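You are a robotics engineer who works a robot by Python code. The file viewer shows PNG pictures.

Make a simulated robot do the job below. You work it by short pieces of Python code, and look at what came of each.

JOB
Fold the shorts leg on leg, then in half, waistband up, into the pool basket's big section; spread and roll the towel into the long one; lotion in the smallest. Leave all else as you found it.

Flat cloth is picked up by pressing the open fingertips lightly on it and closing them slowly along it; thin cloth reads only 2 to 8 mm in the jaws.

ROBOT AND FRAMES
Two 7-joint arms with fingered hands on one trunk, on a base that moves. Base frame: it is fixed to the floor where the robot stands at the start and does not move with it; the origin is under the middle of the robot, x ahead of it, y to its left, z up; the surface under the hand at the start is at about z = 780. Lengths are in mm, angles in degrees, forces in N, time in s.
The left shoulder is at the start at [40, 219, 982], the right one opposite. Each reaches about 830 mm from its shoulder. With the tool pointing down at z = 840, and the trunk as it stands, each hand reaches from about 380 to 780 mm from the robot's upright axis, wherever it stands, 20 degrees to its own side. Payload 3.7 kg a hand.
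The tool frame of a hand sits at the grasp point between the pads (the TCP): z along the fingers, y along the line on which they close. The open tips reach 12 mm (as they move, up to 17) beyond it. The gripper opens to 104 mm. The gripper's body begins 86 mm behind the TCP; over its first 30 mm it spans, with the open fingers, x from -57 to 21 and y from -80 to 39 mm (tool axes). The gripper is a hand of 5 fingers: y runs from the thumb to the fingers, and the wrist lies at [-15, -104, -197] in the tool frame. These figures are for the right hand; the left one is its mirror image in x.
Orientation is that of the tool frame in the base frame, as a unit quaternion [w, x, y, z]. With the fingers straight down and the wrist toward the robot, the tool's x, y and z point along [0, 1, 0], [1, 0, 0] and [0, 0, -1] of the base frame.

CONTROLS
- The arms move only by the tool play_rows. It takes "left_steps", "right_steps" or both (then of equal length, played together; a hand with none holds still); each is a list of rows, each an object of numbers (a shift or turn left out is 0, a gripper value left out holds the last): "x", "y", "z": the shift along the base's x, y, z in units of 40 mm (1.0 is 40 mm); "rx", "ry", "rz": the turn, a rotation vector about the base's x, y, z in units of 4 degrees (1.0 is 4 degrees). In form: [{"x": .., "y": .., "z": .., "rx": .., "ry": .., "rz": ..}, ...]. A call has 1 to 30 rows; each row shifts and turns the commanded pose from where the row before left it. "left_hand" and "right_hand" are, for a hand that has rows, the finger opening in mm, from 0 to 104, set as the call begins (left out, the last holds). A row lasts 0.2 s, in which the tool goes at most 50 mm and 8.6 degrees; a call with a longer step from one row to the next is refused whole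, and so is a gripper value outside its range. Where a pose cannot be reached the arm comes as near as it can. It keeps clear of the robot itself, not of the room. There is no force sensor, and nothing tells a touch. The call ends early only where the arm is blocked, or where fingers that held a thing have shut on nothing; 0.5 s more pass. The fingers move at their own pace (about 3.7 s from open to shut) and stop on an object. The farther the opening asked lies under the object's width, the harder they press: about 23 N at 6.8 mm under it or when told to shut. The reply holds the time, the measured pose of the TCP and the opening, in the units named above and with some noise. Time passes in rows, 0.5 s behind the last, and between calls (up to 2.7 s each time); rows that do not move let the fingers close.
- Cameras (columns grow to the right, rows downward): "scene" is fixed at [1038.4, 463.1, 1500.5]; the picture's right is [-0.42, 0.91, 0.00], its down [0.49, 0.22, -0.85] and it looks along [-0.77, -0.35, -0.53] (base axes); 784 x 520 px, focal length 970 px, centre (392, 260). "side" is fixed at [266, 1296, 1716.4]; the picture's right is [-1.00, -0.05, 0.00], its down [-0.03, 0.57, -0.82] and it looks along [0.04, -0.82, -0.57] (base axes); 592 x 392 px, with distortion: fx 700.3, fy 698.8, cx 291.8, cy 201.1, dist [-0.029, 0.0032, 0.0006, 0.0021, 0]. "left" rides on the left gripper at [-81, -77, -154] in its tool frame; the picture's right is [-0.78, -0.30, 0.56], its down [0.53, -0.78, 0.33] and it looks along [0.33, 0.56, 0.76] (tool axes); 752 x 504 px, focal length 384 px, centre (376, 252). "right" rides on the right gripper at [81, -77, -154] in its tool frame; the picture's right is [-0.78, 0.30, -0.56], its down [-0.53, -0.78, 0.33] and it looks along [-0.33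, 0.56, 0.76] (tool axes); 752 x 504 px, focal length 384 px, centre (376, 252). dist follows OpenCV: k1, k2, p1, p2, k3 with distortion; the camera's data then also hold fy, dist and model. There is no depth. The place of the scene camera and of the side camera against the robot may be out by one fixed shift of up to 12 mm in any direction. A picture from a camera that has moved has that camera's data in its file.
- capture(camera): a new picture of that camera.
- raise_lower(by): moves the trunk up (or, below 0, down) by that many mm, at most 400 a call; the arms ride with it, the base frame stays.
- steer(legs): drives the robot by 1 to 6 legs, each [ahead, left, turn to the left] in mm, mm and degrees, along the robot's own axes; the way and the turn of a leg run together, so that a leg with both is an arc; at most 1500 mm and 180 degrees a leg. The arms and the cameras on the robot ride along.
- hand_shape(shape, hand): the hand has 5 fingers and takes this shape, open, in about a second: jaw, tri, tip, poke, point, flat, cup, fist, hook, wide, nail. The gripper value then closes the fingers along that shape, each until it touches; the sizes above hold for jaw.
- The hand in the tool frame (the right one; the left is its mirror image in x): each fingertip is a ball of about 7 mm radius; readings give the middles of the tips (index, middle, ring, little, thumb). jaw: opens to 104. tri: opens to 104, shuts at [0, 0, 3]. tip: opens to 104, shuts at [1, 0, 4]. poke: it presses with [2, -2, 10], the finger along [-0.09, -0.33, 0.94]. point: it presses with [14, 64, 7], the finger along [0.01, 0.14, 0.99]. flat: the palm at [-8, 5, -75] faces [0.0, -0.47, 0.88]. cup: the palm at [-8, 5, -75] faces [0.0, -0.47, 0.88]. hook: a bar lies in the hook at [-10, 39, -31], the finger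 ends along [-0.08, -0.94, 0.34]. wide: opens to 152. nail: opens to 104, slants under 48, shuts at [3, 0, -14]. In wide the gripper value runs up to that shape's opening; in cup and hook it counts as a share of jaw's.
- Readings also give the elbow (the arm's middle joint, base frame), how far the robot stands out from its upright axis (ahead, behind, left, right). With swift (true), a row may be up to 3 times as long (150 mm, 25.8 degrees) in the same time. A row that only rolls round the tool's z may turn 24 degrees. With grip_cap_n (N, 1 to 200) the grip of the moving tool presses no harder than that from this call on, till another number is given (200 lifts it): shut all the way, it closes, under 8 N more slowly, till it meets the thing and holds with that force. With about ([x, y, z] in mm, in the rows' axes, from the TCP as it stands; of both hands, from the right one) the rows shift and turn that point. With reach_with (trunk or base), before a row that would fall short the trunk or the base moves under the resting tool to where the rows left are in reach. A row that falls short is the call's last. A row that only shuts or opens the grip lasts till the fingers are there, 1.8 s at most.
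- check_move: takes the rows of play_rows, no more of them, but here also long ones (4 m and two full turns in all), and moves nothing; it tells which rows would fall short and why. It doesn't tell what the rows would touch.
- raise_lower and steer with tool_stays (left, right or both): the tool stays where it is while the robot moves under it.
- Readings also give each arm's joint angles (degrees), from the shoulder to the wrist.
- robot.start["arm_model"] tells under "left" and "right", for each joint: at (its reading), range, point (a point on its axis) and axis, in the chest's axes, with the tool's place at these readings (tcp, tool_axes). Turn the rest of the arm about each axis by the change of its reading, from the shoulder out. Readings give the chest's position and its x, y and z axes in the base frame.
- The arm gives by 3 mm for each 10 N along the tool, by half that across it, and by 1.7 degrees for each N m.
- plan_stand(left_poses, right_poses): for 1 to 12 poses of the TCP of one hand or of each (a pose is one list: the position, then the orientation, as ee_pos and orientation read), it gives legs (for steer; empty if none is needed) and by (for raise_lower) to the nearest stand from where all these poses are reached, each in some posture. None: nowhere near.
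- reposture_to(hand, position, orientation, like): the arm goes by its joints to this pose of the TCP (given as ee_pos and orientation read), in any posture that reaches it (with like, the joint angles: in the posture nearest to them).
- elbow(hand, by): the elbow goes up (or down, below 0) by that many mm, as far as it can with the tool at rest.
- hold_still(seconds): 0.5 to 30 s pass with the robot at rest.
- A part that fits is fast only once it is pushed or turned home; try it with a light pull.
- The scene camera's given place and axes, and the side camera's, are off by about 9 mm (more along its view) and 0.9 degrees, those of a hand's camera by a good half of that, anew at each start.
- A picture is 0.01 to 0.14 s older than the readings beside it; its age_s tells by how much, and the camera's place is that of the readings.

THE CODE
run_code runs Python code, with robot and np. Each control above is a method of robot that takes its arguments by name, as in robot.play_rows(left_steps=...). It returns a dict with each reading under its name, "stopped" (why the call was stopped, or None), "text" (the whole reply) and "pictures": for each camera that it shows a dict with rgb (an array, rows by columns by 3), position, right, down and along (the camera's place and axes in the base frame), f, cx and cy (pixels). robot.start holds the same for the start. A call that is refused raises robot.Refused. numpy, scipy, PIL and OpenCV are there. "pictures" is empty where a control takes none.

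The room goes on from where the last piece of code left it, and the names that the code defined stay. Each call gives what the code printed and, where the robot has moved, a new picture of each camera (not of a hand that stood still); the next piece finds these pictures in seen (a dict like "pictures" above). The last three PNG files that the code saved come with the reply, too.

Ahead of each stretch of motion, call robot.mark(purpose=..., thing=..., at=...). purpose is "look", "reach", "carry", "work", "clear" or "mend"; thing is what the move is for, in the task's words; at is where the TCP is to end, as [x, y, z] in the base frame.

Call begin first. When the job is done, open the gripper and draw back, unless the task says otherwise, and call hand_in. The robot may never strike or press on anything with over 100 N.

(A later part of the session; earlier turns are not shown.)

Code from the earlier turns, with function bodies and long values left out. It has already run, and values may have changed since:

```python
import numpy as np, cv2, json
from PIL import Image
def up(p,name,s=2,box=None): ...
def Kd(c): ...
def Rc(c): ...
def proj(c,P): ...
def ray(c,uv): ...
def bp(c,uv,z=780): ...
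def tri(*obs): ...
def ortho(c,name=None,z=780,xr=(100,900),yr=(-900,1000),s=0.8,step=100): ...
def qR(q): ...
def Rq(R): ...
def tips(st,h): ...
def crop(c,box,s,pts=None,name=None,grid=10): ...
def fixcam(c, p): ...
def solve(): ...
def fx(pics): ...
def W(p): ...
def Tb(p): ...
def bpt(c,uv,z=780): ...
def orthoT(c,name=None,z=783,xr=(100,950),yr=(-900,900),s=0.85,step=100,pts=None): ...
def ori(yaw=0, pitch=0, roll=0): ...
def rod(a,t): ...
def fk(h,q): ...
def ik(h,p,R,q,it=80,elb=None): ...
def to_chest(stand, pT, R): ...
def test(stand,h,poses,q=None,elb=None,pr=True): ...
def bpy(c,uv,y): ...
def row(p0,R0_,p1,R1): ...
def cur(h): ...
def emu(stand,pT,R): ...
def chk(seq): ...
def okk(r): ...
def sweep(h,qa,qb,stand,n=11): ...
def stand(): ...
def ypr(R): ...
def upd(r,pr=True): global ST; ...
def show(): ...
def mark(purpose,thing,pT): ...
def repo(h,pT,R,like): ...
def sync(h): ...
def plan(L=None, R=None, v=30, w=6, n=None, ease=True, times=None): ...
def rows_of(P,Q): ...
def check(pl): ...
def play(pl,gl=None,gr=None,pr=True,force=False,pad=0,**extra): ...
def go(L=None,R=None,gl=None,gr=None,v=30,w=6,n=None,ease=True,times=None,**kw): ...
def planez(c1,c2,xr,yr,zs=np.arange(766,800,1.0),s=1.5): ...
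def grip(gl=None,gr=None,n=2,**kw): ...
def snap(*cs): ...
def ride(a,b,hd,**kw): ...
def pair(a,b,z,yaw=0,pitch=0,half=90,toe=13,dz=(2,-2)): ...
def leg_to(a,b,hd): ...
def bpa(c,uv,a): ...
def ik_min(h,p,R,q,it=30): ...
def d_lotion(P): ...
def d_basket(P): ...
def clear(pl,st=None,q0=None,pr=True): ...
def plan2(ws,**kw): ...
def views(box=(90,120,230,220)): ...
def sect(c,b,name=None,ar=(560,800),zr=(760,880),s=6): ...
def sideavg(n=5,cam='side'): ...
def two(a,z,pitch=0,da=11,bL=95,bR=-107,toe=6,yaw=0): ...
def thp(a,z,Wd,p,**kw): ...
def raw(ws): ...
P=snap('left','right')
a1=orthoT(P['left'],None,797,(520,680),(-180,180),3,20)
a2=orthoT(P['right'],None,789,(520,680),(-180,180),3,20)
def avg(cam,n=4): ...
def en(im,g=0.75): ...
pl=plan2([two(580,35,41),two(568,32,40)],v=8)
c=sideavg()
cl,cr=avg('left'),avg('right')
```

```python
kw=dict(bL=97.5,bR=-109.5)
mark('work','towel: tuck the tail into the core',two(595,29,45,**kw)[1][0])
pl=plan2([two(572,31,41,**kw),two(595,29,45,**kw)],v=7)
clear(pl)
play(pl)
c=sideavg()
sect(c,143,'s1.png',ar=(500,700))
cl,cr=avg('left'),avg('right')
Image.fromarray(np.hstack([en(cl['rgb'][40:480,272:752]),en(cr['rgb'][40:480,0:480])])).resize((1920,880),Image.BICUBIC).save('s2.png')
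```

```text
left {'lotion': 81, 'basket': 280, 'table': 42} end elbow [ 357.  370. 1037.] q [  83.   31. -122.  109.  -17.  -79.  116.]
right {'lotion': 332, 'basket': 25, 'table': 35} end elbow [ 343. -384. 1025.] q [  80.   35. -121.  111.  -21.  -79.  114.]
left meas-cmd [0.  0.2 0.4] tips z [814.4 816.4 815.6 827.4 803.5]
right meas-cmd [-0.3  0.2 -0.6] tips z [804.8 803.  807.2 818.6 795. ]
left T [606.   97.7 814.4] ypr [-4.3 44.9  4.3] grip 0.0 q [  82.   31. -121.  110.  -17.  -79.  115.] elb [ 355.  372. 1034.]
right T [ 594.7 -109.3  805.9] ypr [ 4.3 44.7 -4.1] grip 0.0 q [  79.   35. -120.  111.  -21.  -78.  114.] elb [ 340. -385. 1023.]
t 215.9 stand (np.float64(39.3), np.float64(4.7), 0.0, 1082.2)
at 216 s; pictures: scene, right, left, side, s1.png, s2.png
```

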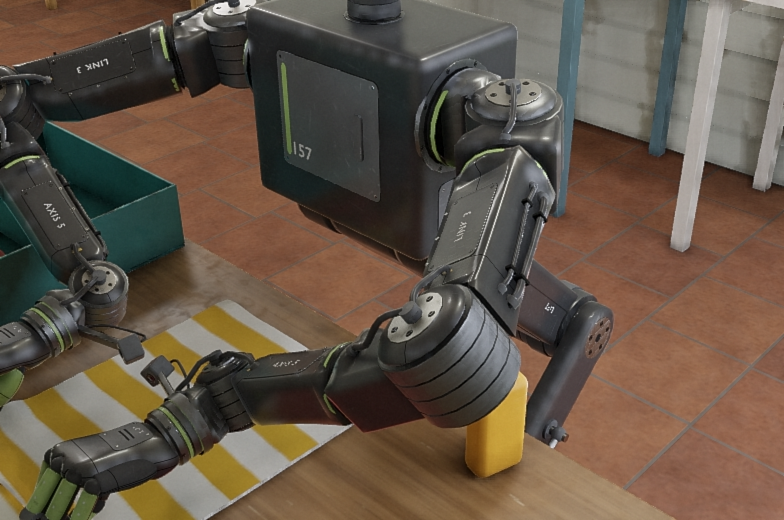

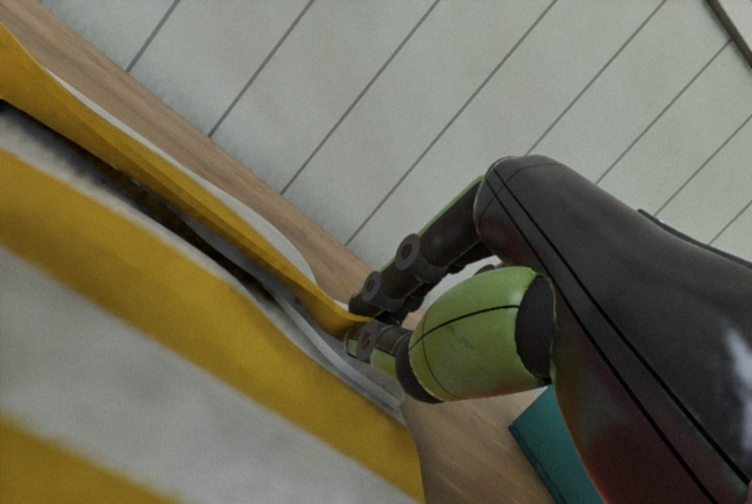

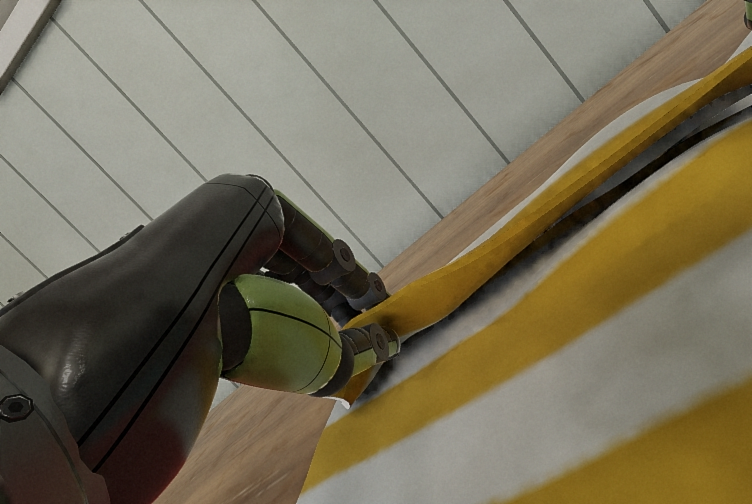

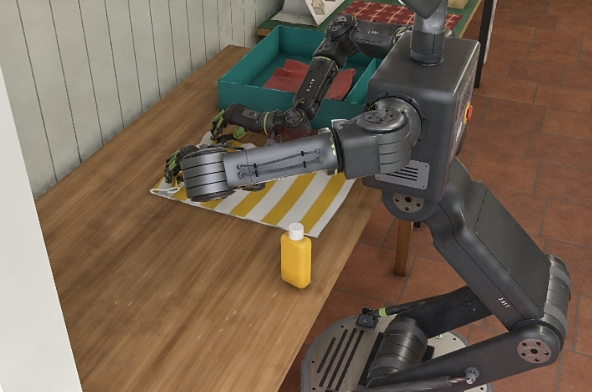

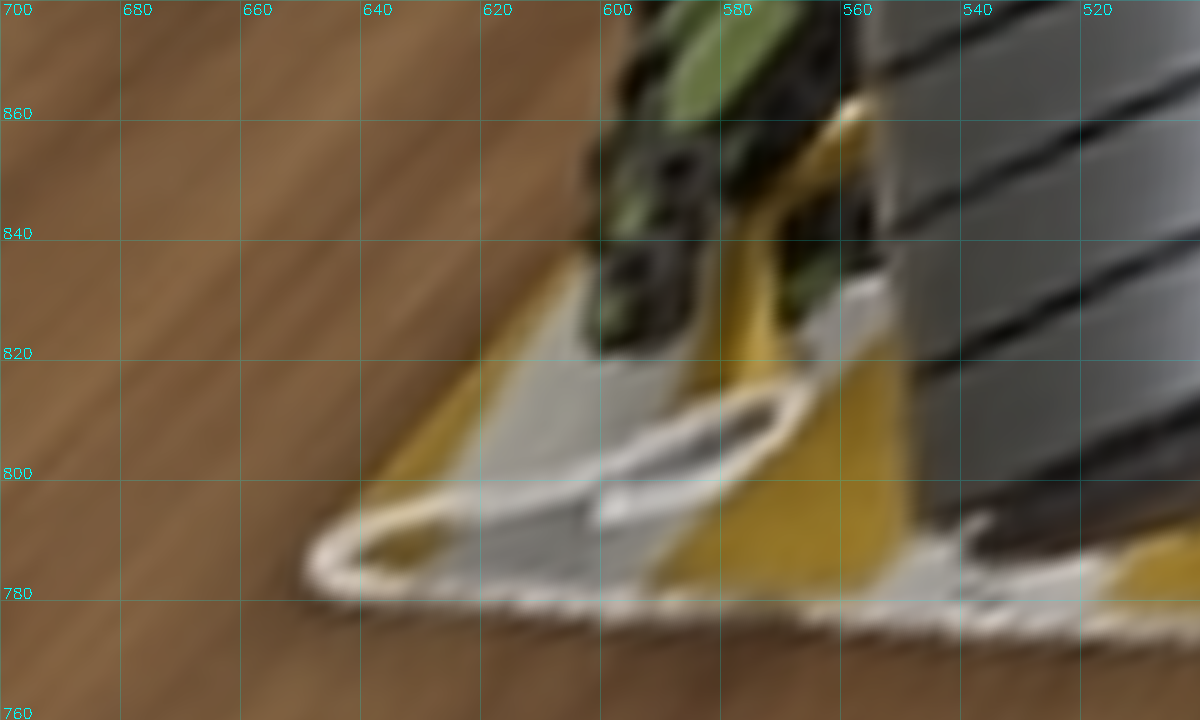

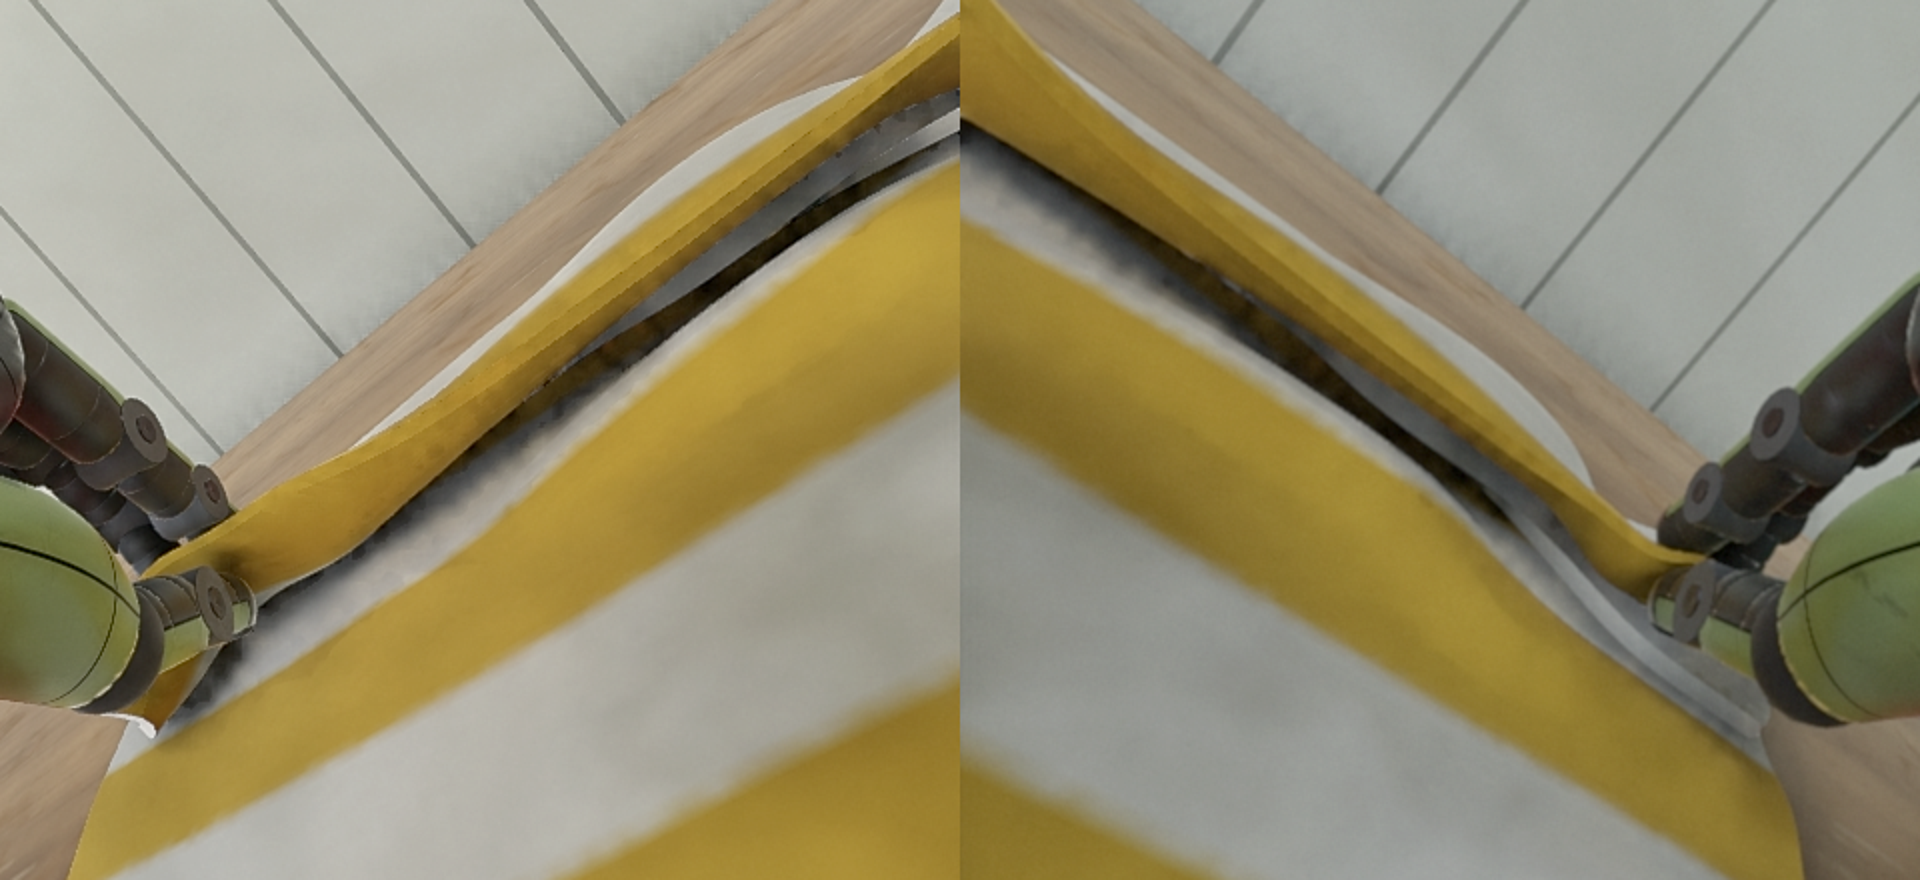

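```python
def twoz(a,z,p,dzL=0,dzR=0,**k):
    k={**kw,**k}
    l,r=two(a,z,p,**k); return (l[0]+[0,0,dzL],l[1]),(r[0]+[0,0,dzR],r[1])
mark('mend','towel: lift the fold to land its tail anew',twoz(646,72,42)[1][0])
pl=plan2([twoz(606,52,43),twoz(625,70,42),twoz(646,72,42,-3,2)],v=11)
clear(pl)
play(pl)
def look(ar=(520,720)):
    c=sideavg()
    sect(c,143,'s1.png',ar=ar)
    cl,cr=avg('left'),avg('right')
    Image.fromarray(np.hstack([en(cl['rgb'][40:480,272:752]),en(cr['rgb'][40:480,0:480])])).resize((1920,880),Image.BICUBIC).save('s2.png')
    return c,cl,cr
c,cl,cr=look()
a1=orthoT(cl,None,797,(540,700),(-180,180),3,20)
a2=orthoT(cr,None,789,(540,700),(-180,180),3,20)
Image.fromarray(np.vstack([a1,a2])).save('s3.png')
```

```text
left {'lotion': 79, 'basket': 283, 'table': 42} end elbow [ 361.  369. 1067.] q [  89.   31. -117.  103.   -6.  -68.  111.]
right {'lotion': 345, 'basket': 24, 'table': 35} end elbow [ 349. -383. 1059.] q [  87.   35. -116.  106.   -9.  -68.  109.]
left meas-cmd [ 0.4  0.6 -0.3] tips z [853.4 855.1 854.8 866.9 843.1]
right meas-cmd [ 0.1  0.3 -0.8] tips z [849.4 847.5 851.9 863.6 840.1]
left T [657.4  98.1 853.7] ypr [-4.5 42.1  4. ] grip 0.0 q [  89.   31. -118.  104.   -7.  -68.  111.] elb [ 360.  369. 1069.]
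right T [ 646.1 -109.2  850.7] ypr [ 4.4 41.8 -3.9] grip 0.0 q [  87.   35. -116.  106.   -9.  -68.  109.] elb [ 347. -383. 1059.]
t 218.3 stand (np.float64(39.3), np.float64(4.7), 0.0, 1082.3)
at 218 s; pictures: scene, right, left, side, s1.png, s2.png, s3.png
```

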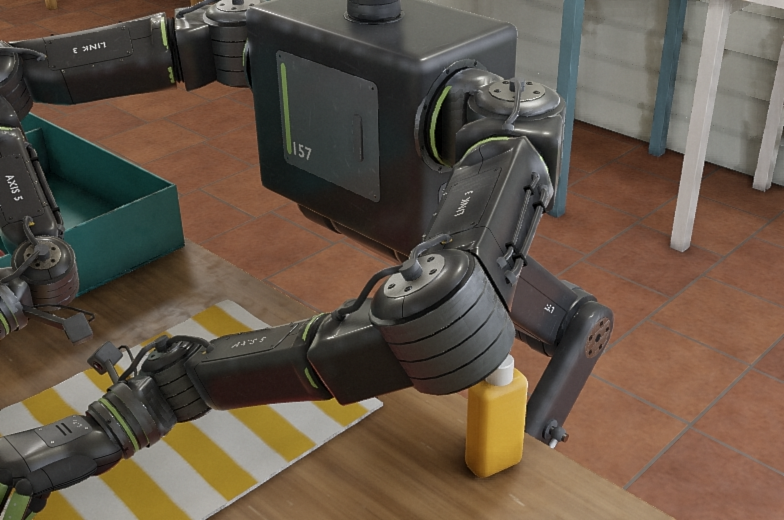

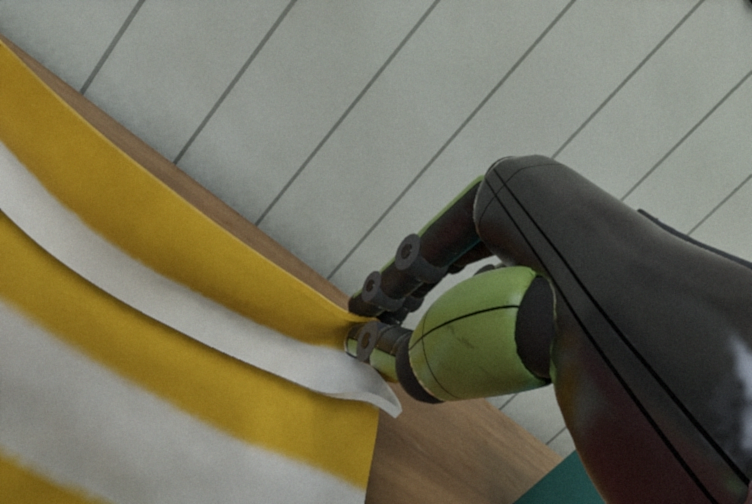

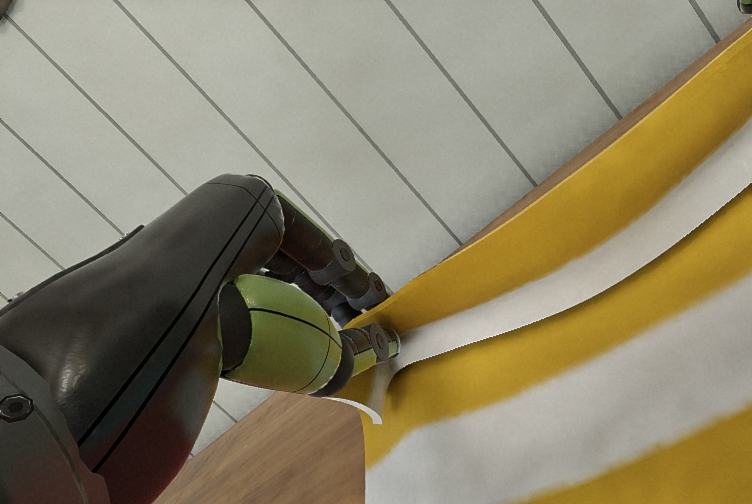

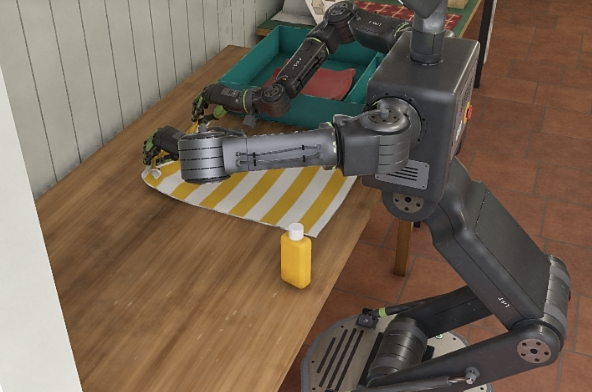

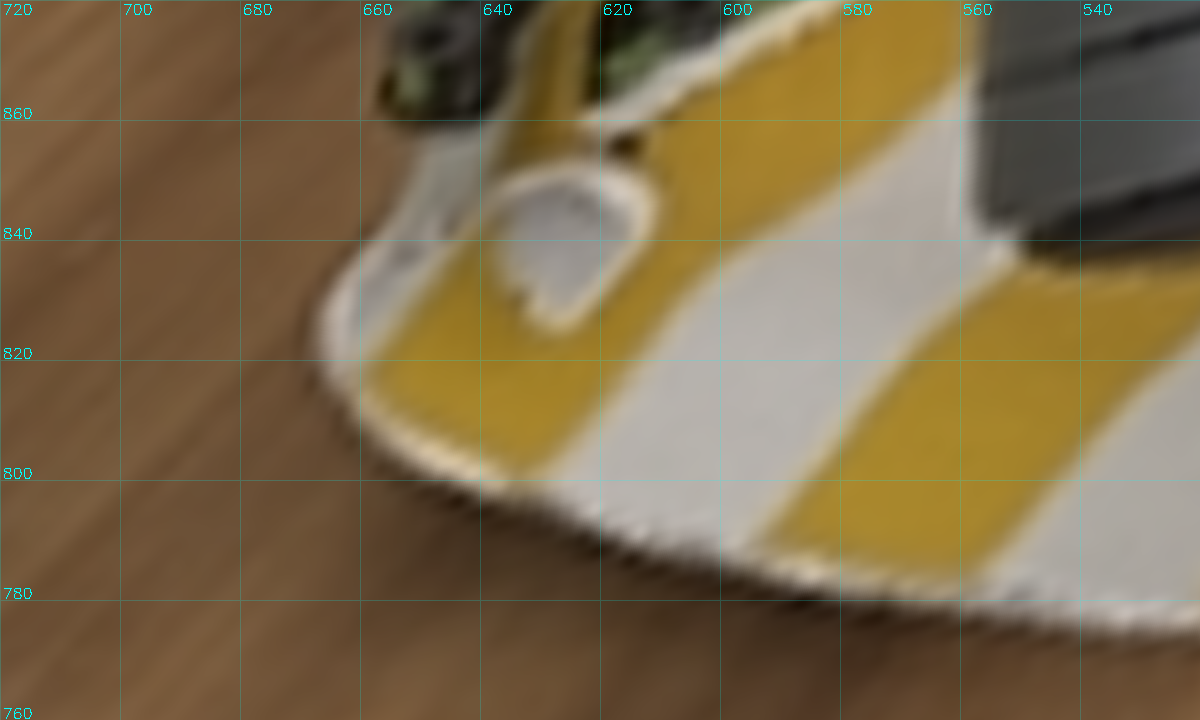

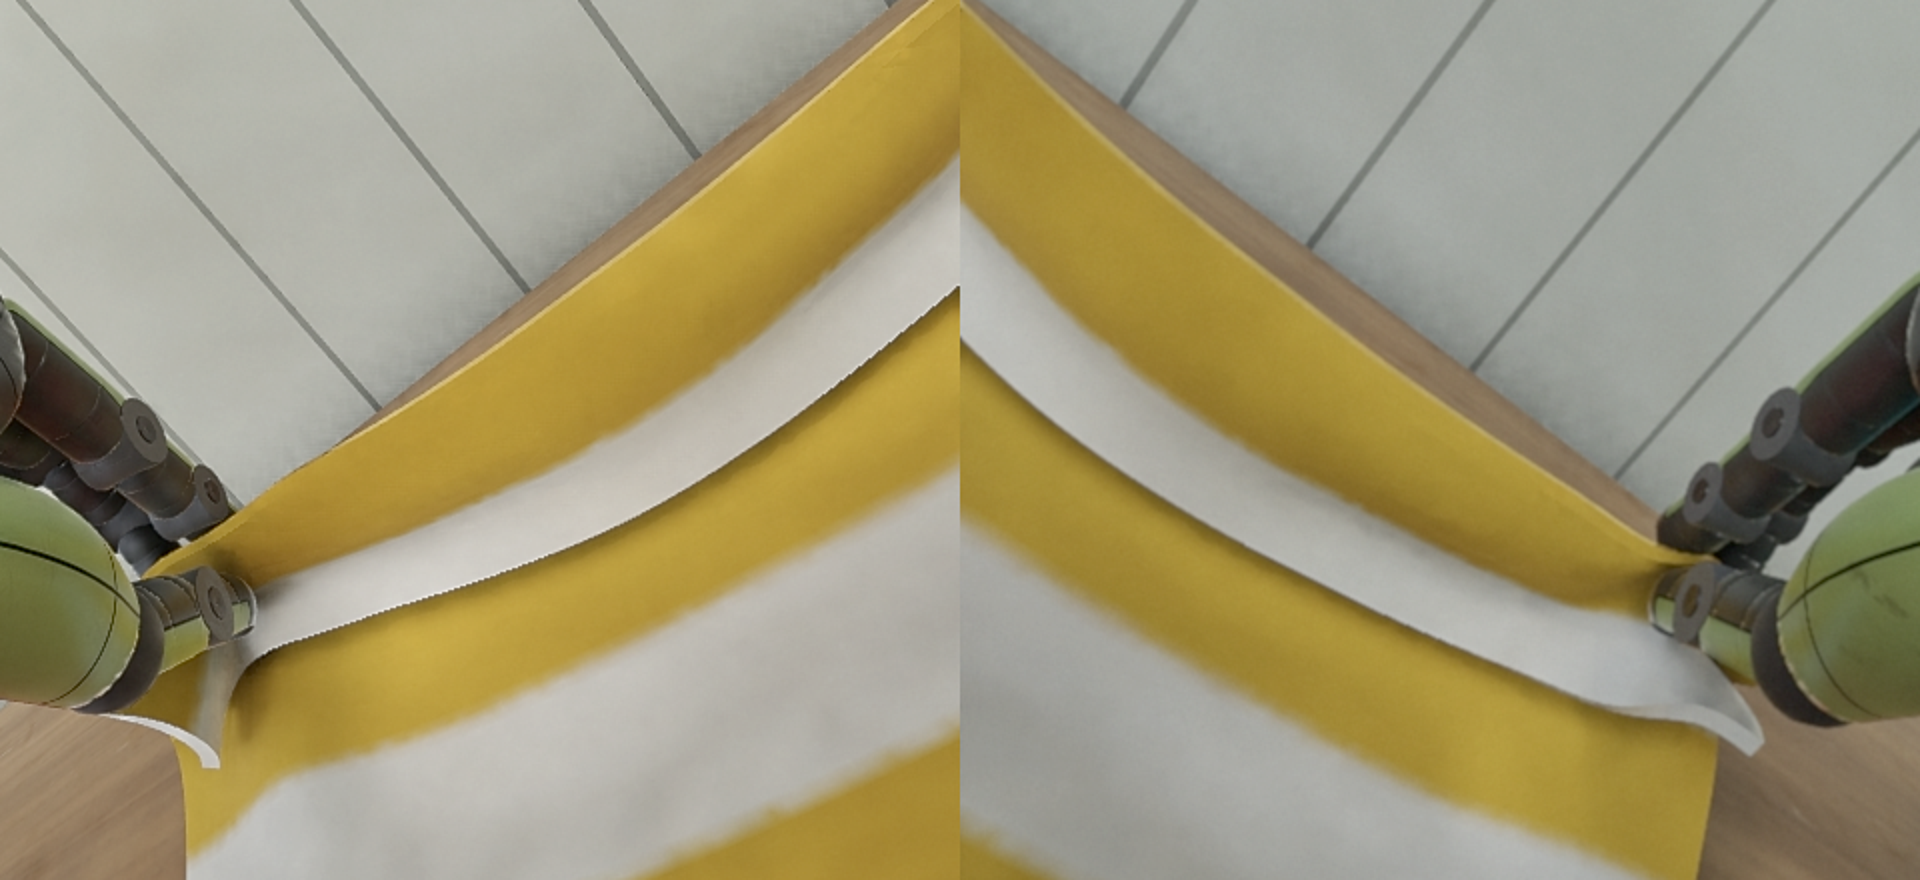

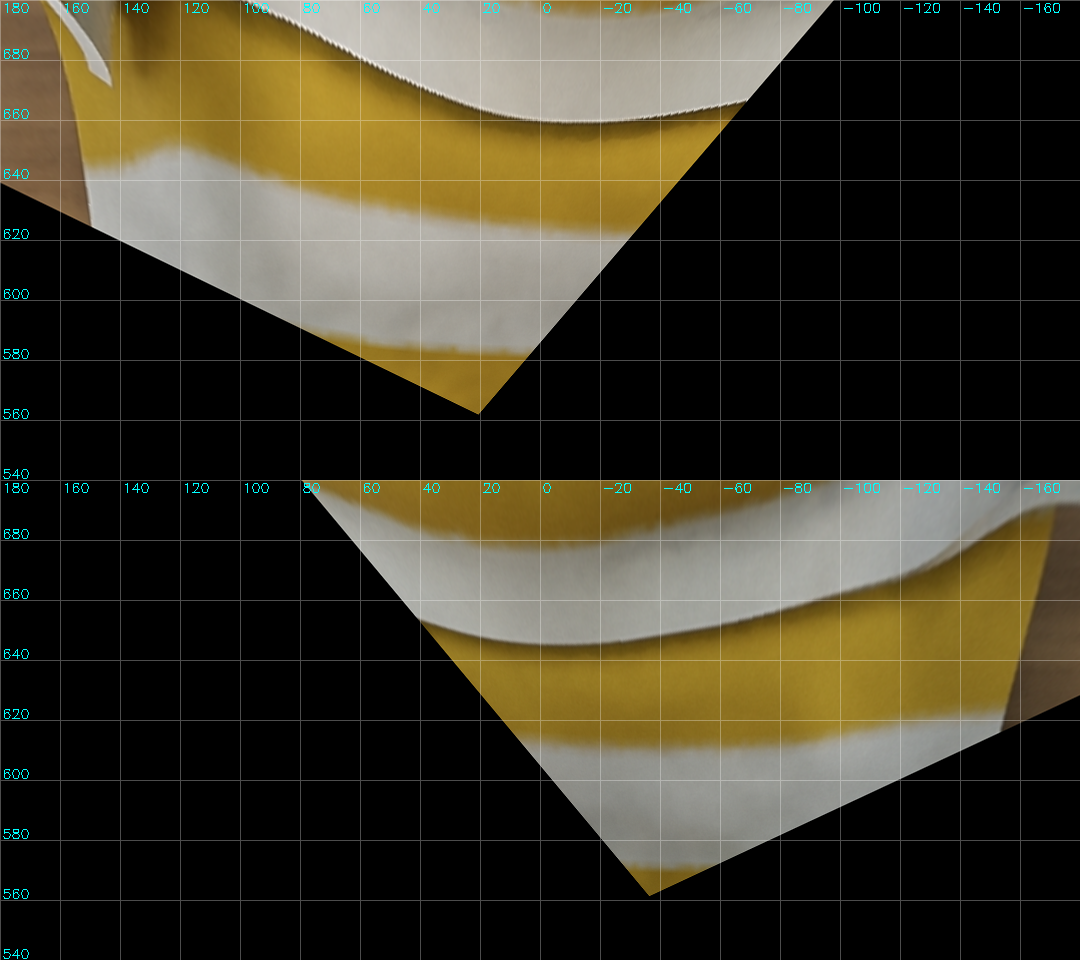

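```python
t_=twoz(634,44,45,-5,5)
mark('mend','towel: land the tail close to the bend',t_[1][0])
pl=plan2([twoz(644,58,44,-5,4),t_],v=8)
play(pl)
c,cl,cr=look()
a1=orthoT(cl,None,797,(540,700),(-180,180),3,20)
a2=orthoT(cr,None,789,(540,700),(-180,180),3,20)
Image.fromarray(np.vstack([a1,a2])).save('s3.png')
```

```text
left meas-cmd [ 0.2 -0.  -0.5] tips z [823.5 825.5 824.8 836.7 812.6]
right meas-cmd [-0.   0.  -1.4] tips z [824.1 822.2 826.4 837.8 814.2]
left T [645.2  97.5 823.5] ypr [-4.3 44.9  4.5] grip 0.0 q [  84.   30. -120.  103.  -15.  -73.  115.] elb [ 361.  364. 1044.]
right T [ 634.  -109.5  825.1] ypr [ 4.3 45.  -4.1] grip 0.0 q [  83.   34. -118.  106.  -17.  -72.  113.] elb [ 346. -379. 1039.]
t 220.2 stand (np.float64(39.3), np.float64(4.7), 0.0, 1082.5)
at 220 s; pictures: scene, right, left, side, s1.png, s2.png, s3.png
```

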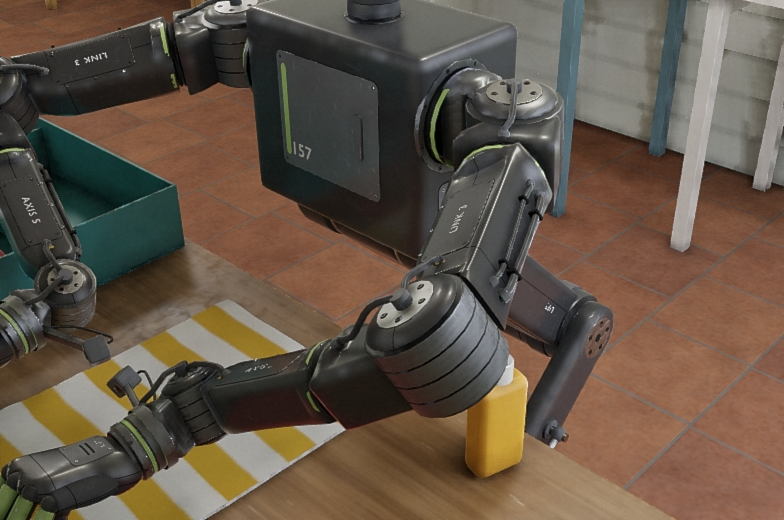

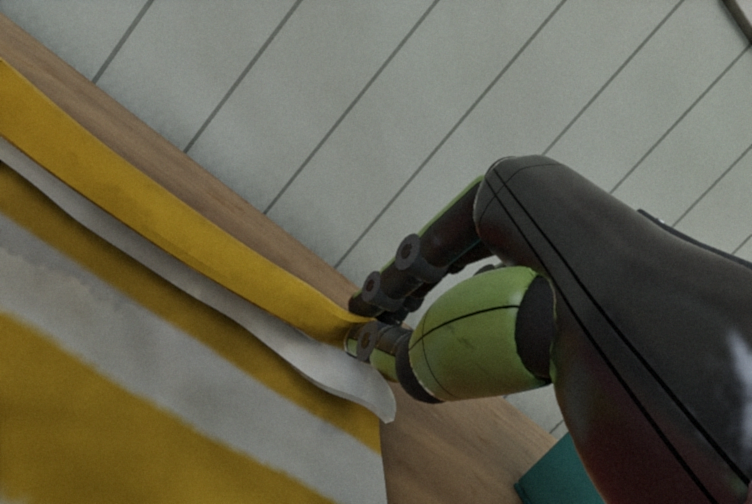

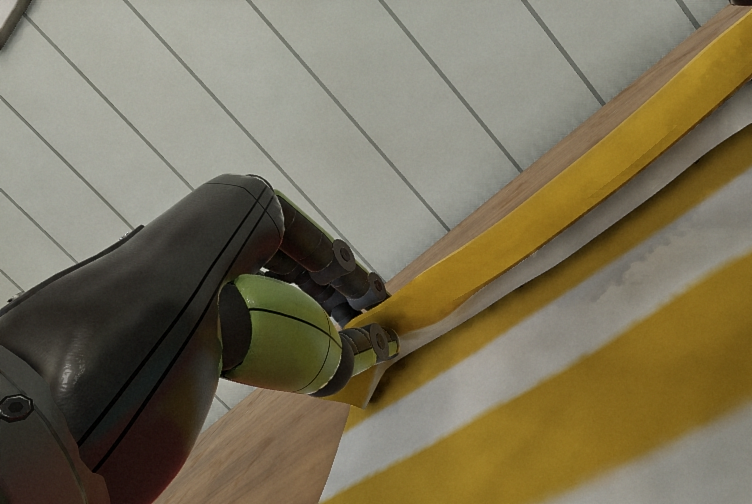

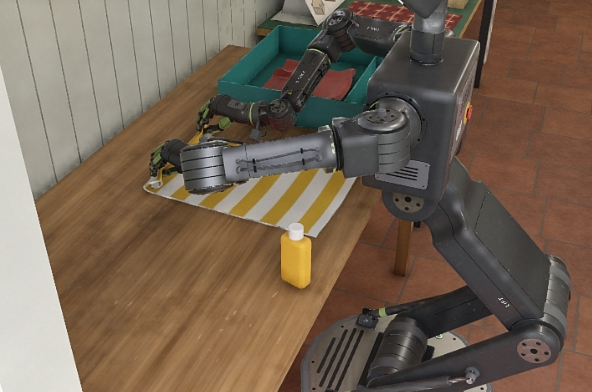

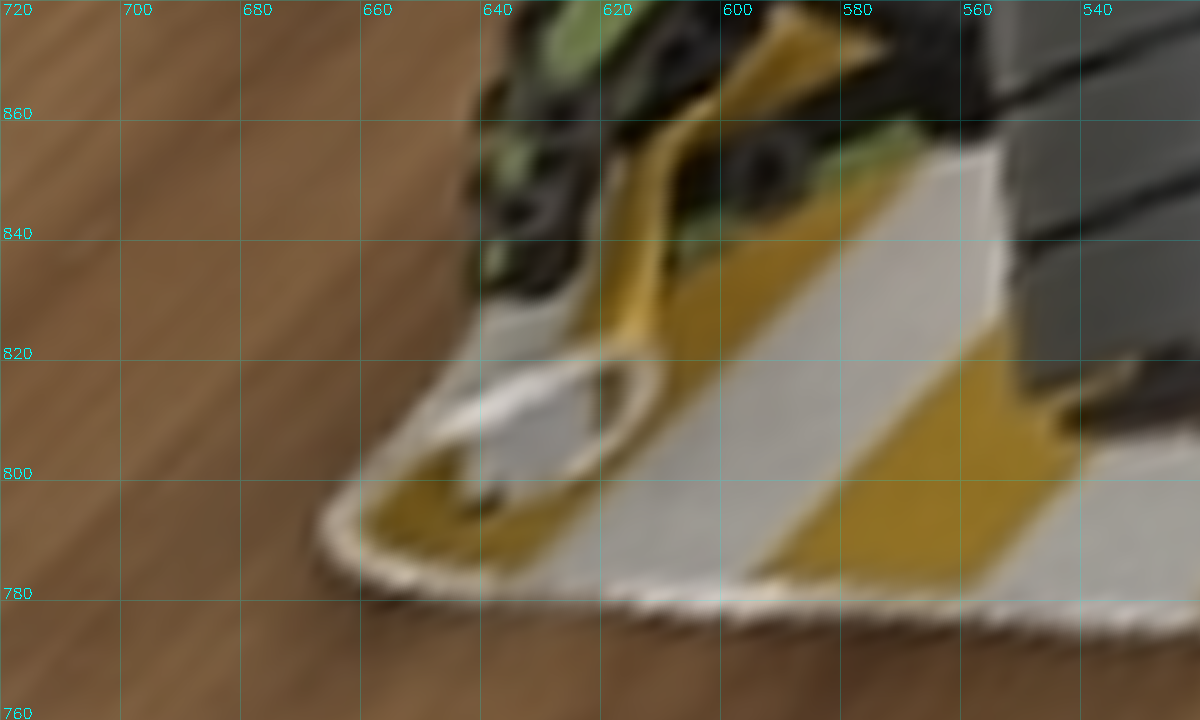

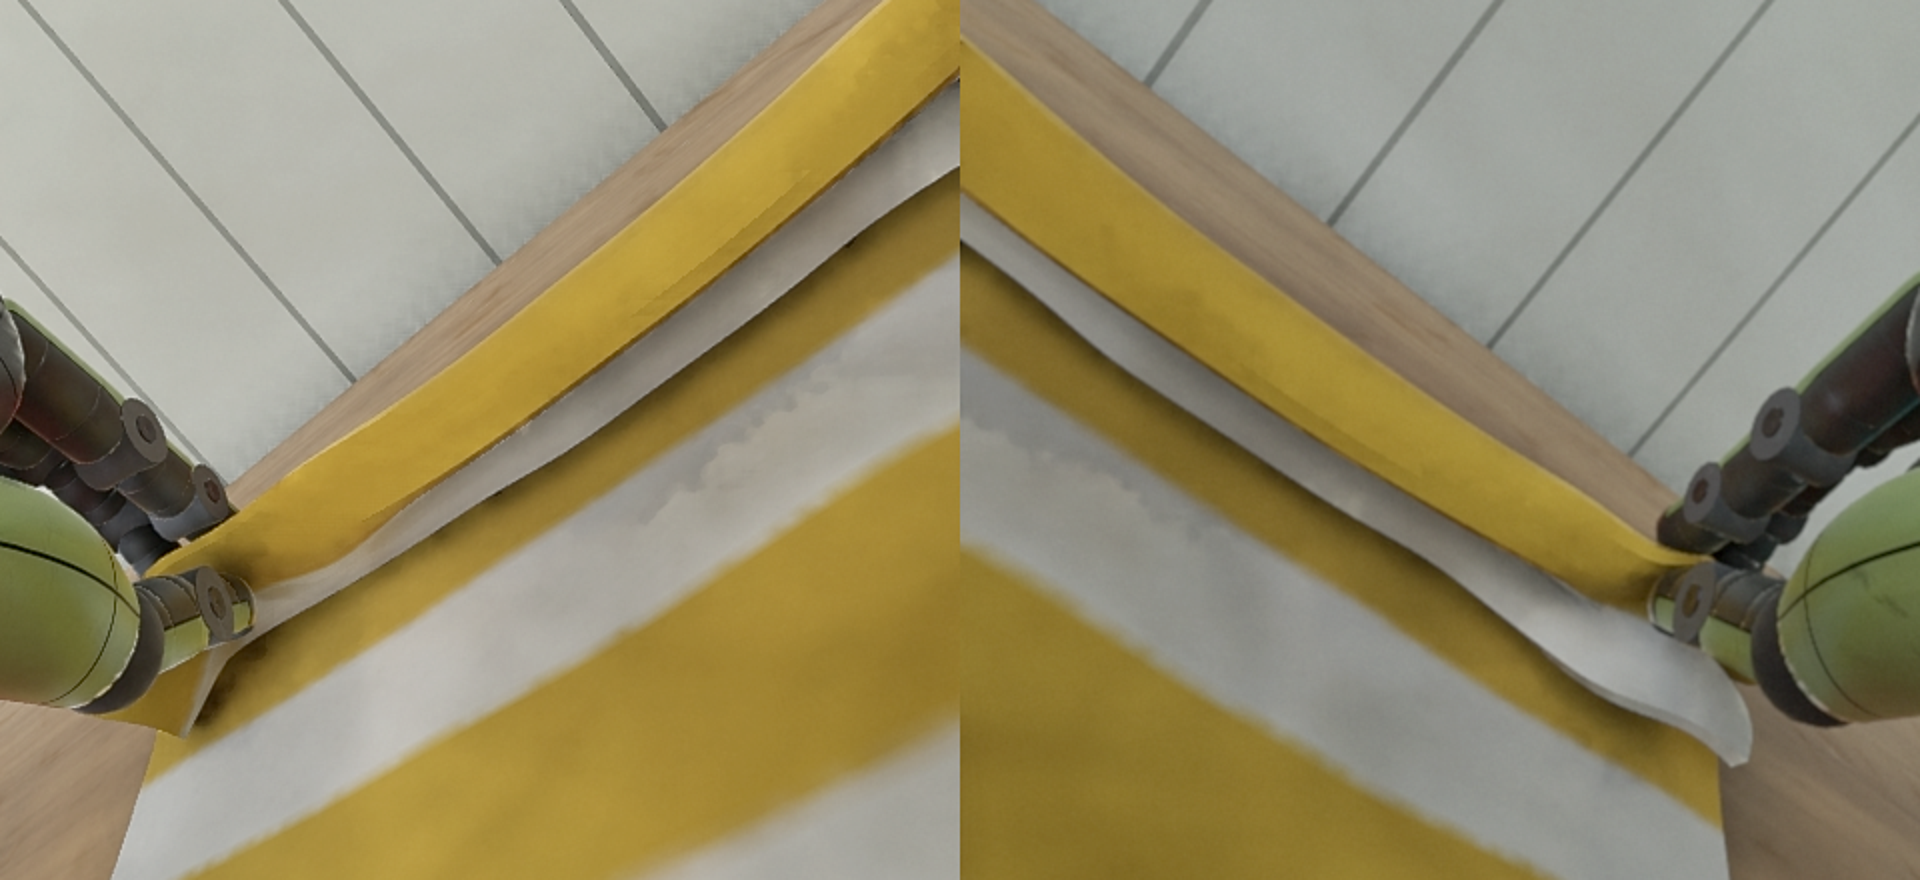

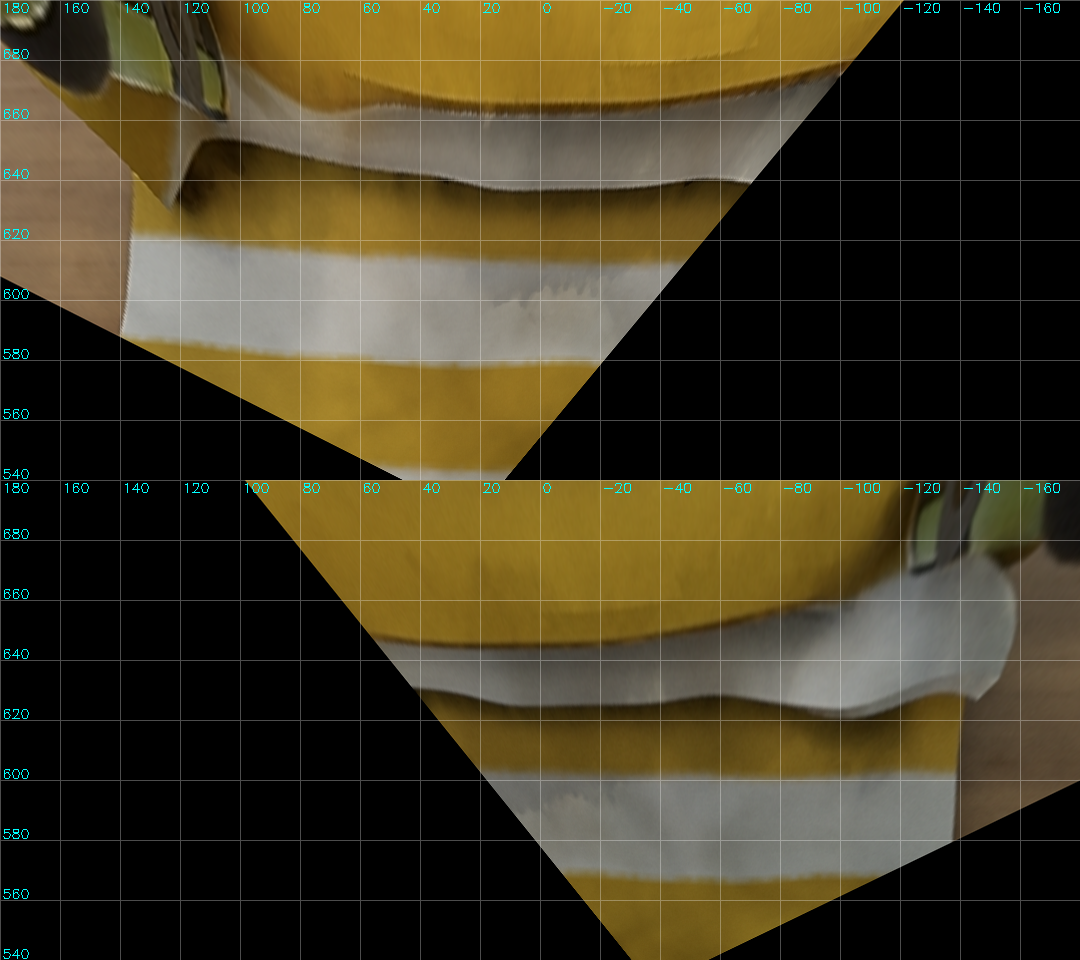

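```python
t_=twoz(603,33,44,-5,5)
mark('work','towel: lay the second turn, tail under',t_[1][0])
pl=plan2([twoz(619,40,45,-7,7),t_],v=8)
play(pl)
c,cl,cr=look()
```

```text
left meas-cmd [-0.3  0.5  0.3] tips z [813.2 816.3 814.4 826.3 802.5]
right meas-cmd [-0.4  0.5 -0.6] tips z [813.8 811.9 816.2 827.7 804.1]
left T [613.7  98.  813.3] ypr [-4.4 43.8  4.1] grip 0.0 q [  83.   31. -121.  108.  -15.  -77.  115.] elb [ 357.  371. 1038.]
right T [ 602.6 -109.   814.9] ypr [ 4.4 44.1 -4.1] grip 0.0 q [  82.   35. -120.  111.  -18.  -77.  113.] elb [ 342. -385. 1032.]
t 221.9 stand (np.float64(39.3), np.float64(4.7), 0.0, 1081.2)
at 222 s; pictures: scene, right, left, side, s1.png, s2.png
```

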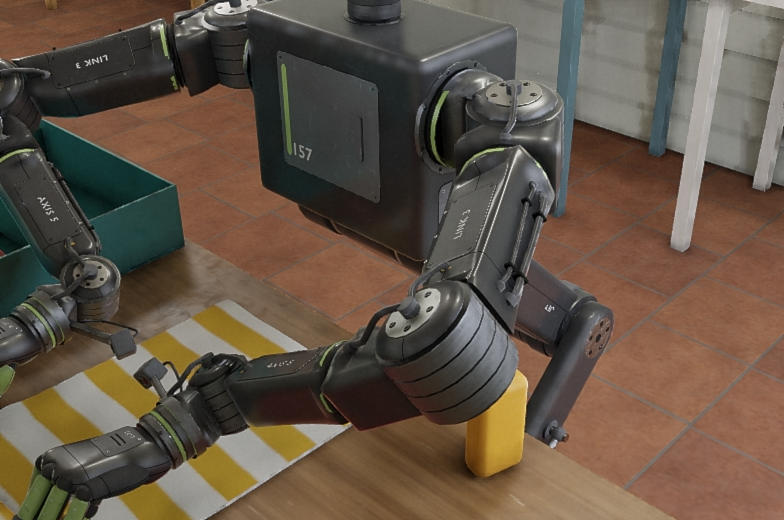

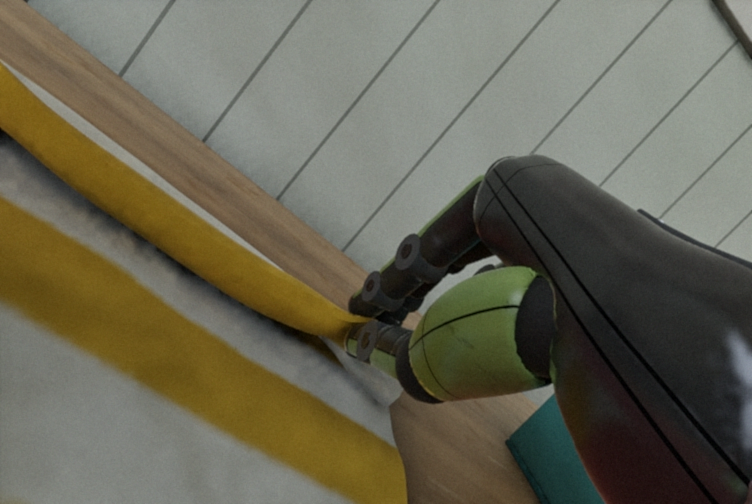

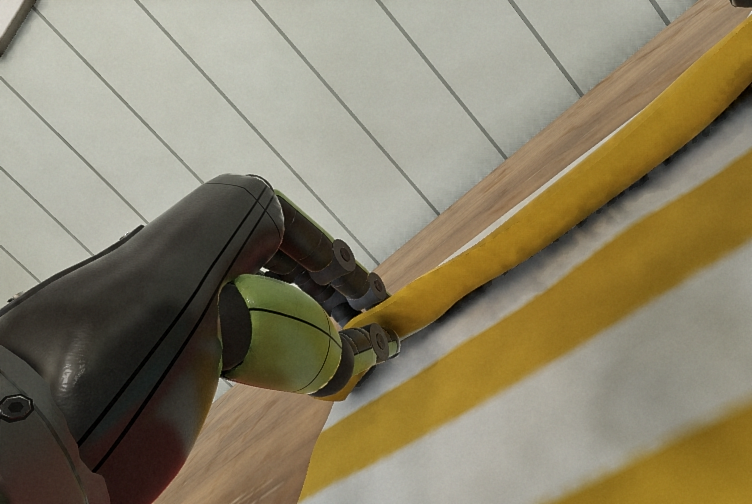

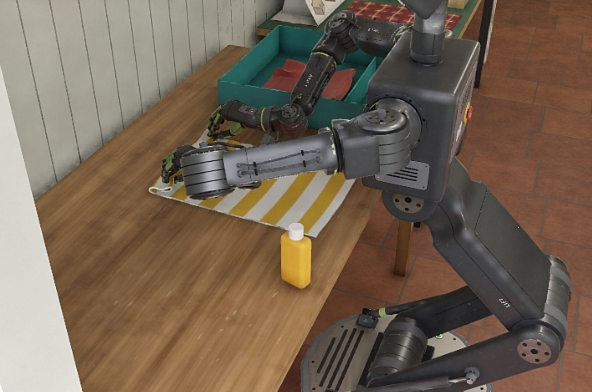

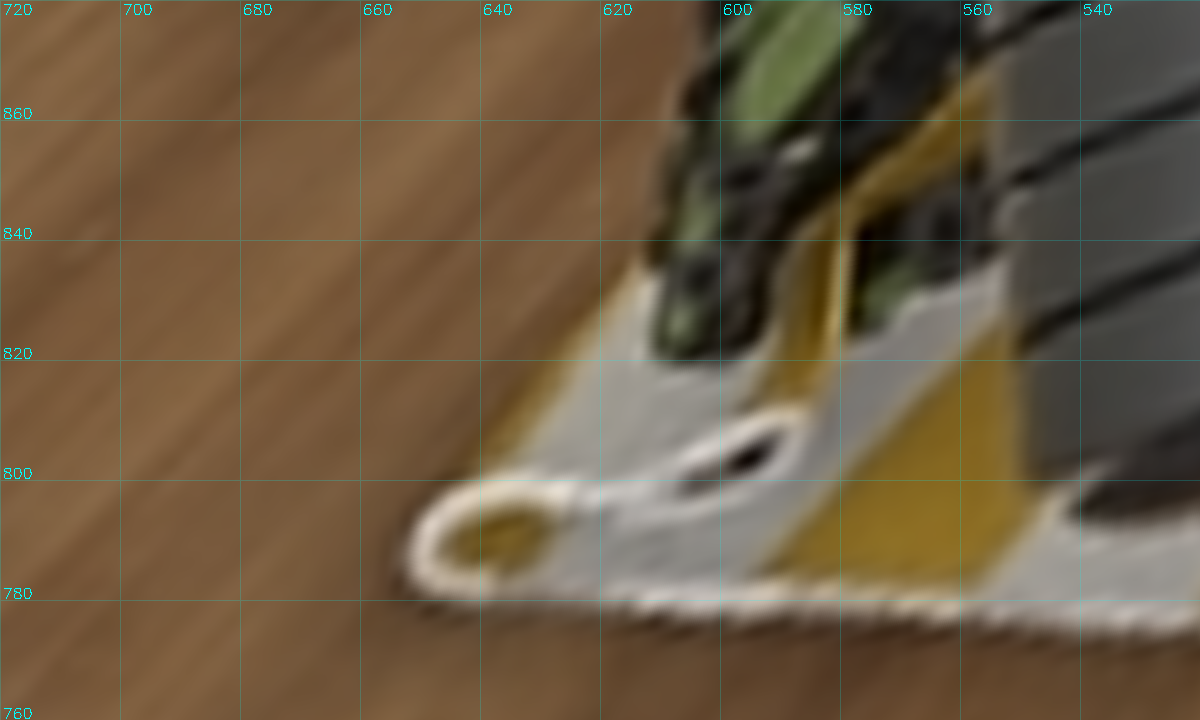

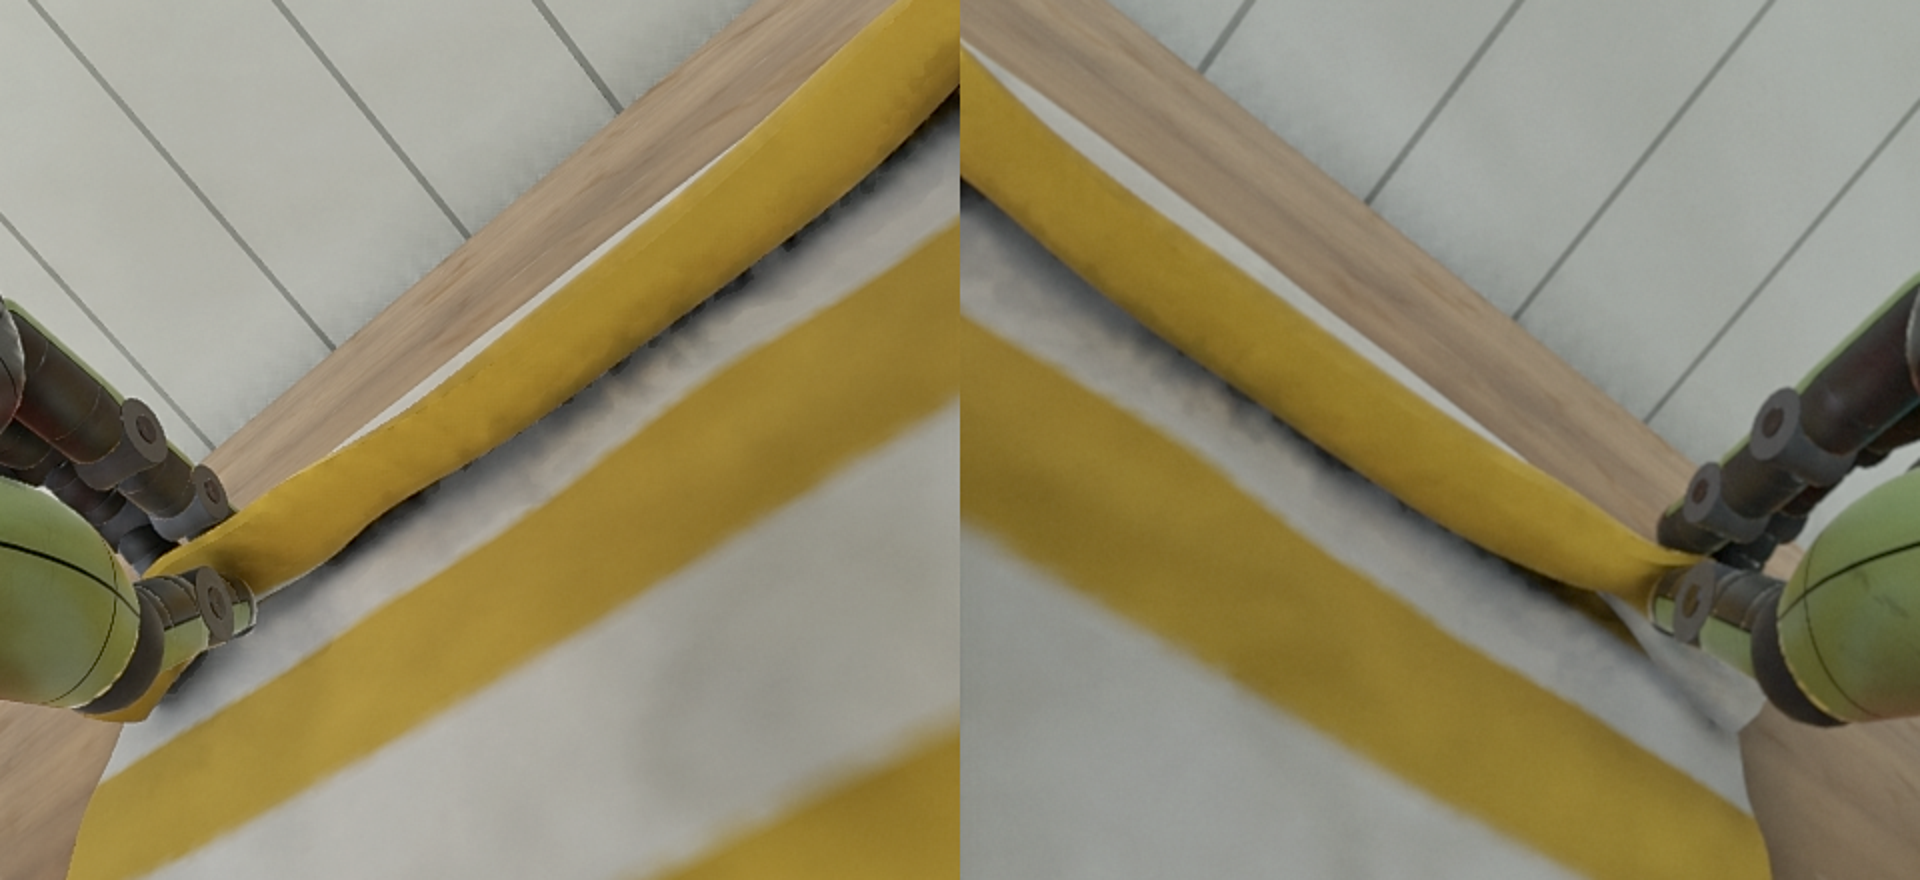

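```python
mark('clear','towel: slide the thumbs out',twoz(556,40,38)[1][0])
play(raw([twoz(600,33,44,-4,3),twoz(598,33,44,-2,1),twoz(597,33,43),twoz(596,33,43),twoz(595,33,43)]),21,21,pr=False)
pl=plan2([twoz(575,34,41),twoz(556,40,37)],v=9)
clear(pl)
play(pl)
c,cl,cr=look()
```

```text
left {'lotion': 84, 'basket': 283, 'table': 54} end elbow [ 351.  385. 1053.] q [  86.   34. -119.  119.   -7.  -80.  110.]
right {'lotion': 330, 'basket': 32, 'table': 46} end elbow [ 336. -399. 1041.] q [  83.   38. -119.  122.  -10.  -80.  109.]
left meas-cmd [ 0.6  0.5 -0.5] tips z [832.1 832.4 837.1 848.2 810.9]
right meas-cmd [-0.   0.2 -0.8] tips z [822.8 824.4 829.  841.2 803.7]
left T [567.6  98.  824.5] ypr [-5.  37.1  3.7] grip 21.5 q [  86.   34. -120.  120.   -7.  -80.  110.] elb [ 350.  386. 1054.]
right T [ 556.  -109.3  816.7] ypr [ 4.8 36.8 -3.5] grip 21.1 q [  83.   38. -118.  122.  -10.  -80.  108.] elb [ 333. -399. 1039.]
t 225.4 stand (np.float64(39.3), np.float64(4.7), 0.0, 1081.1)
at 225 s; pictures: scene, right, left, side, s1.png, s2.png
```

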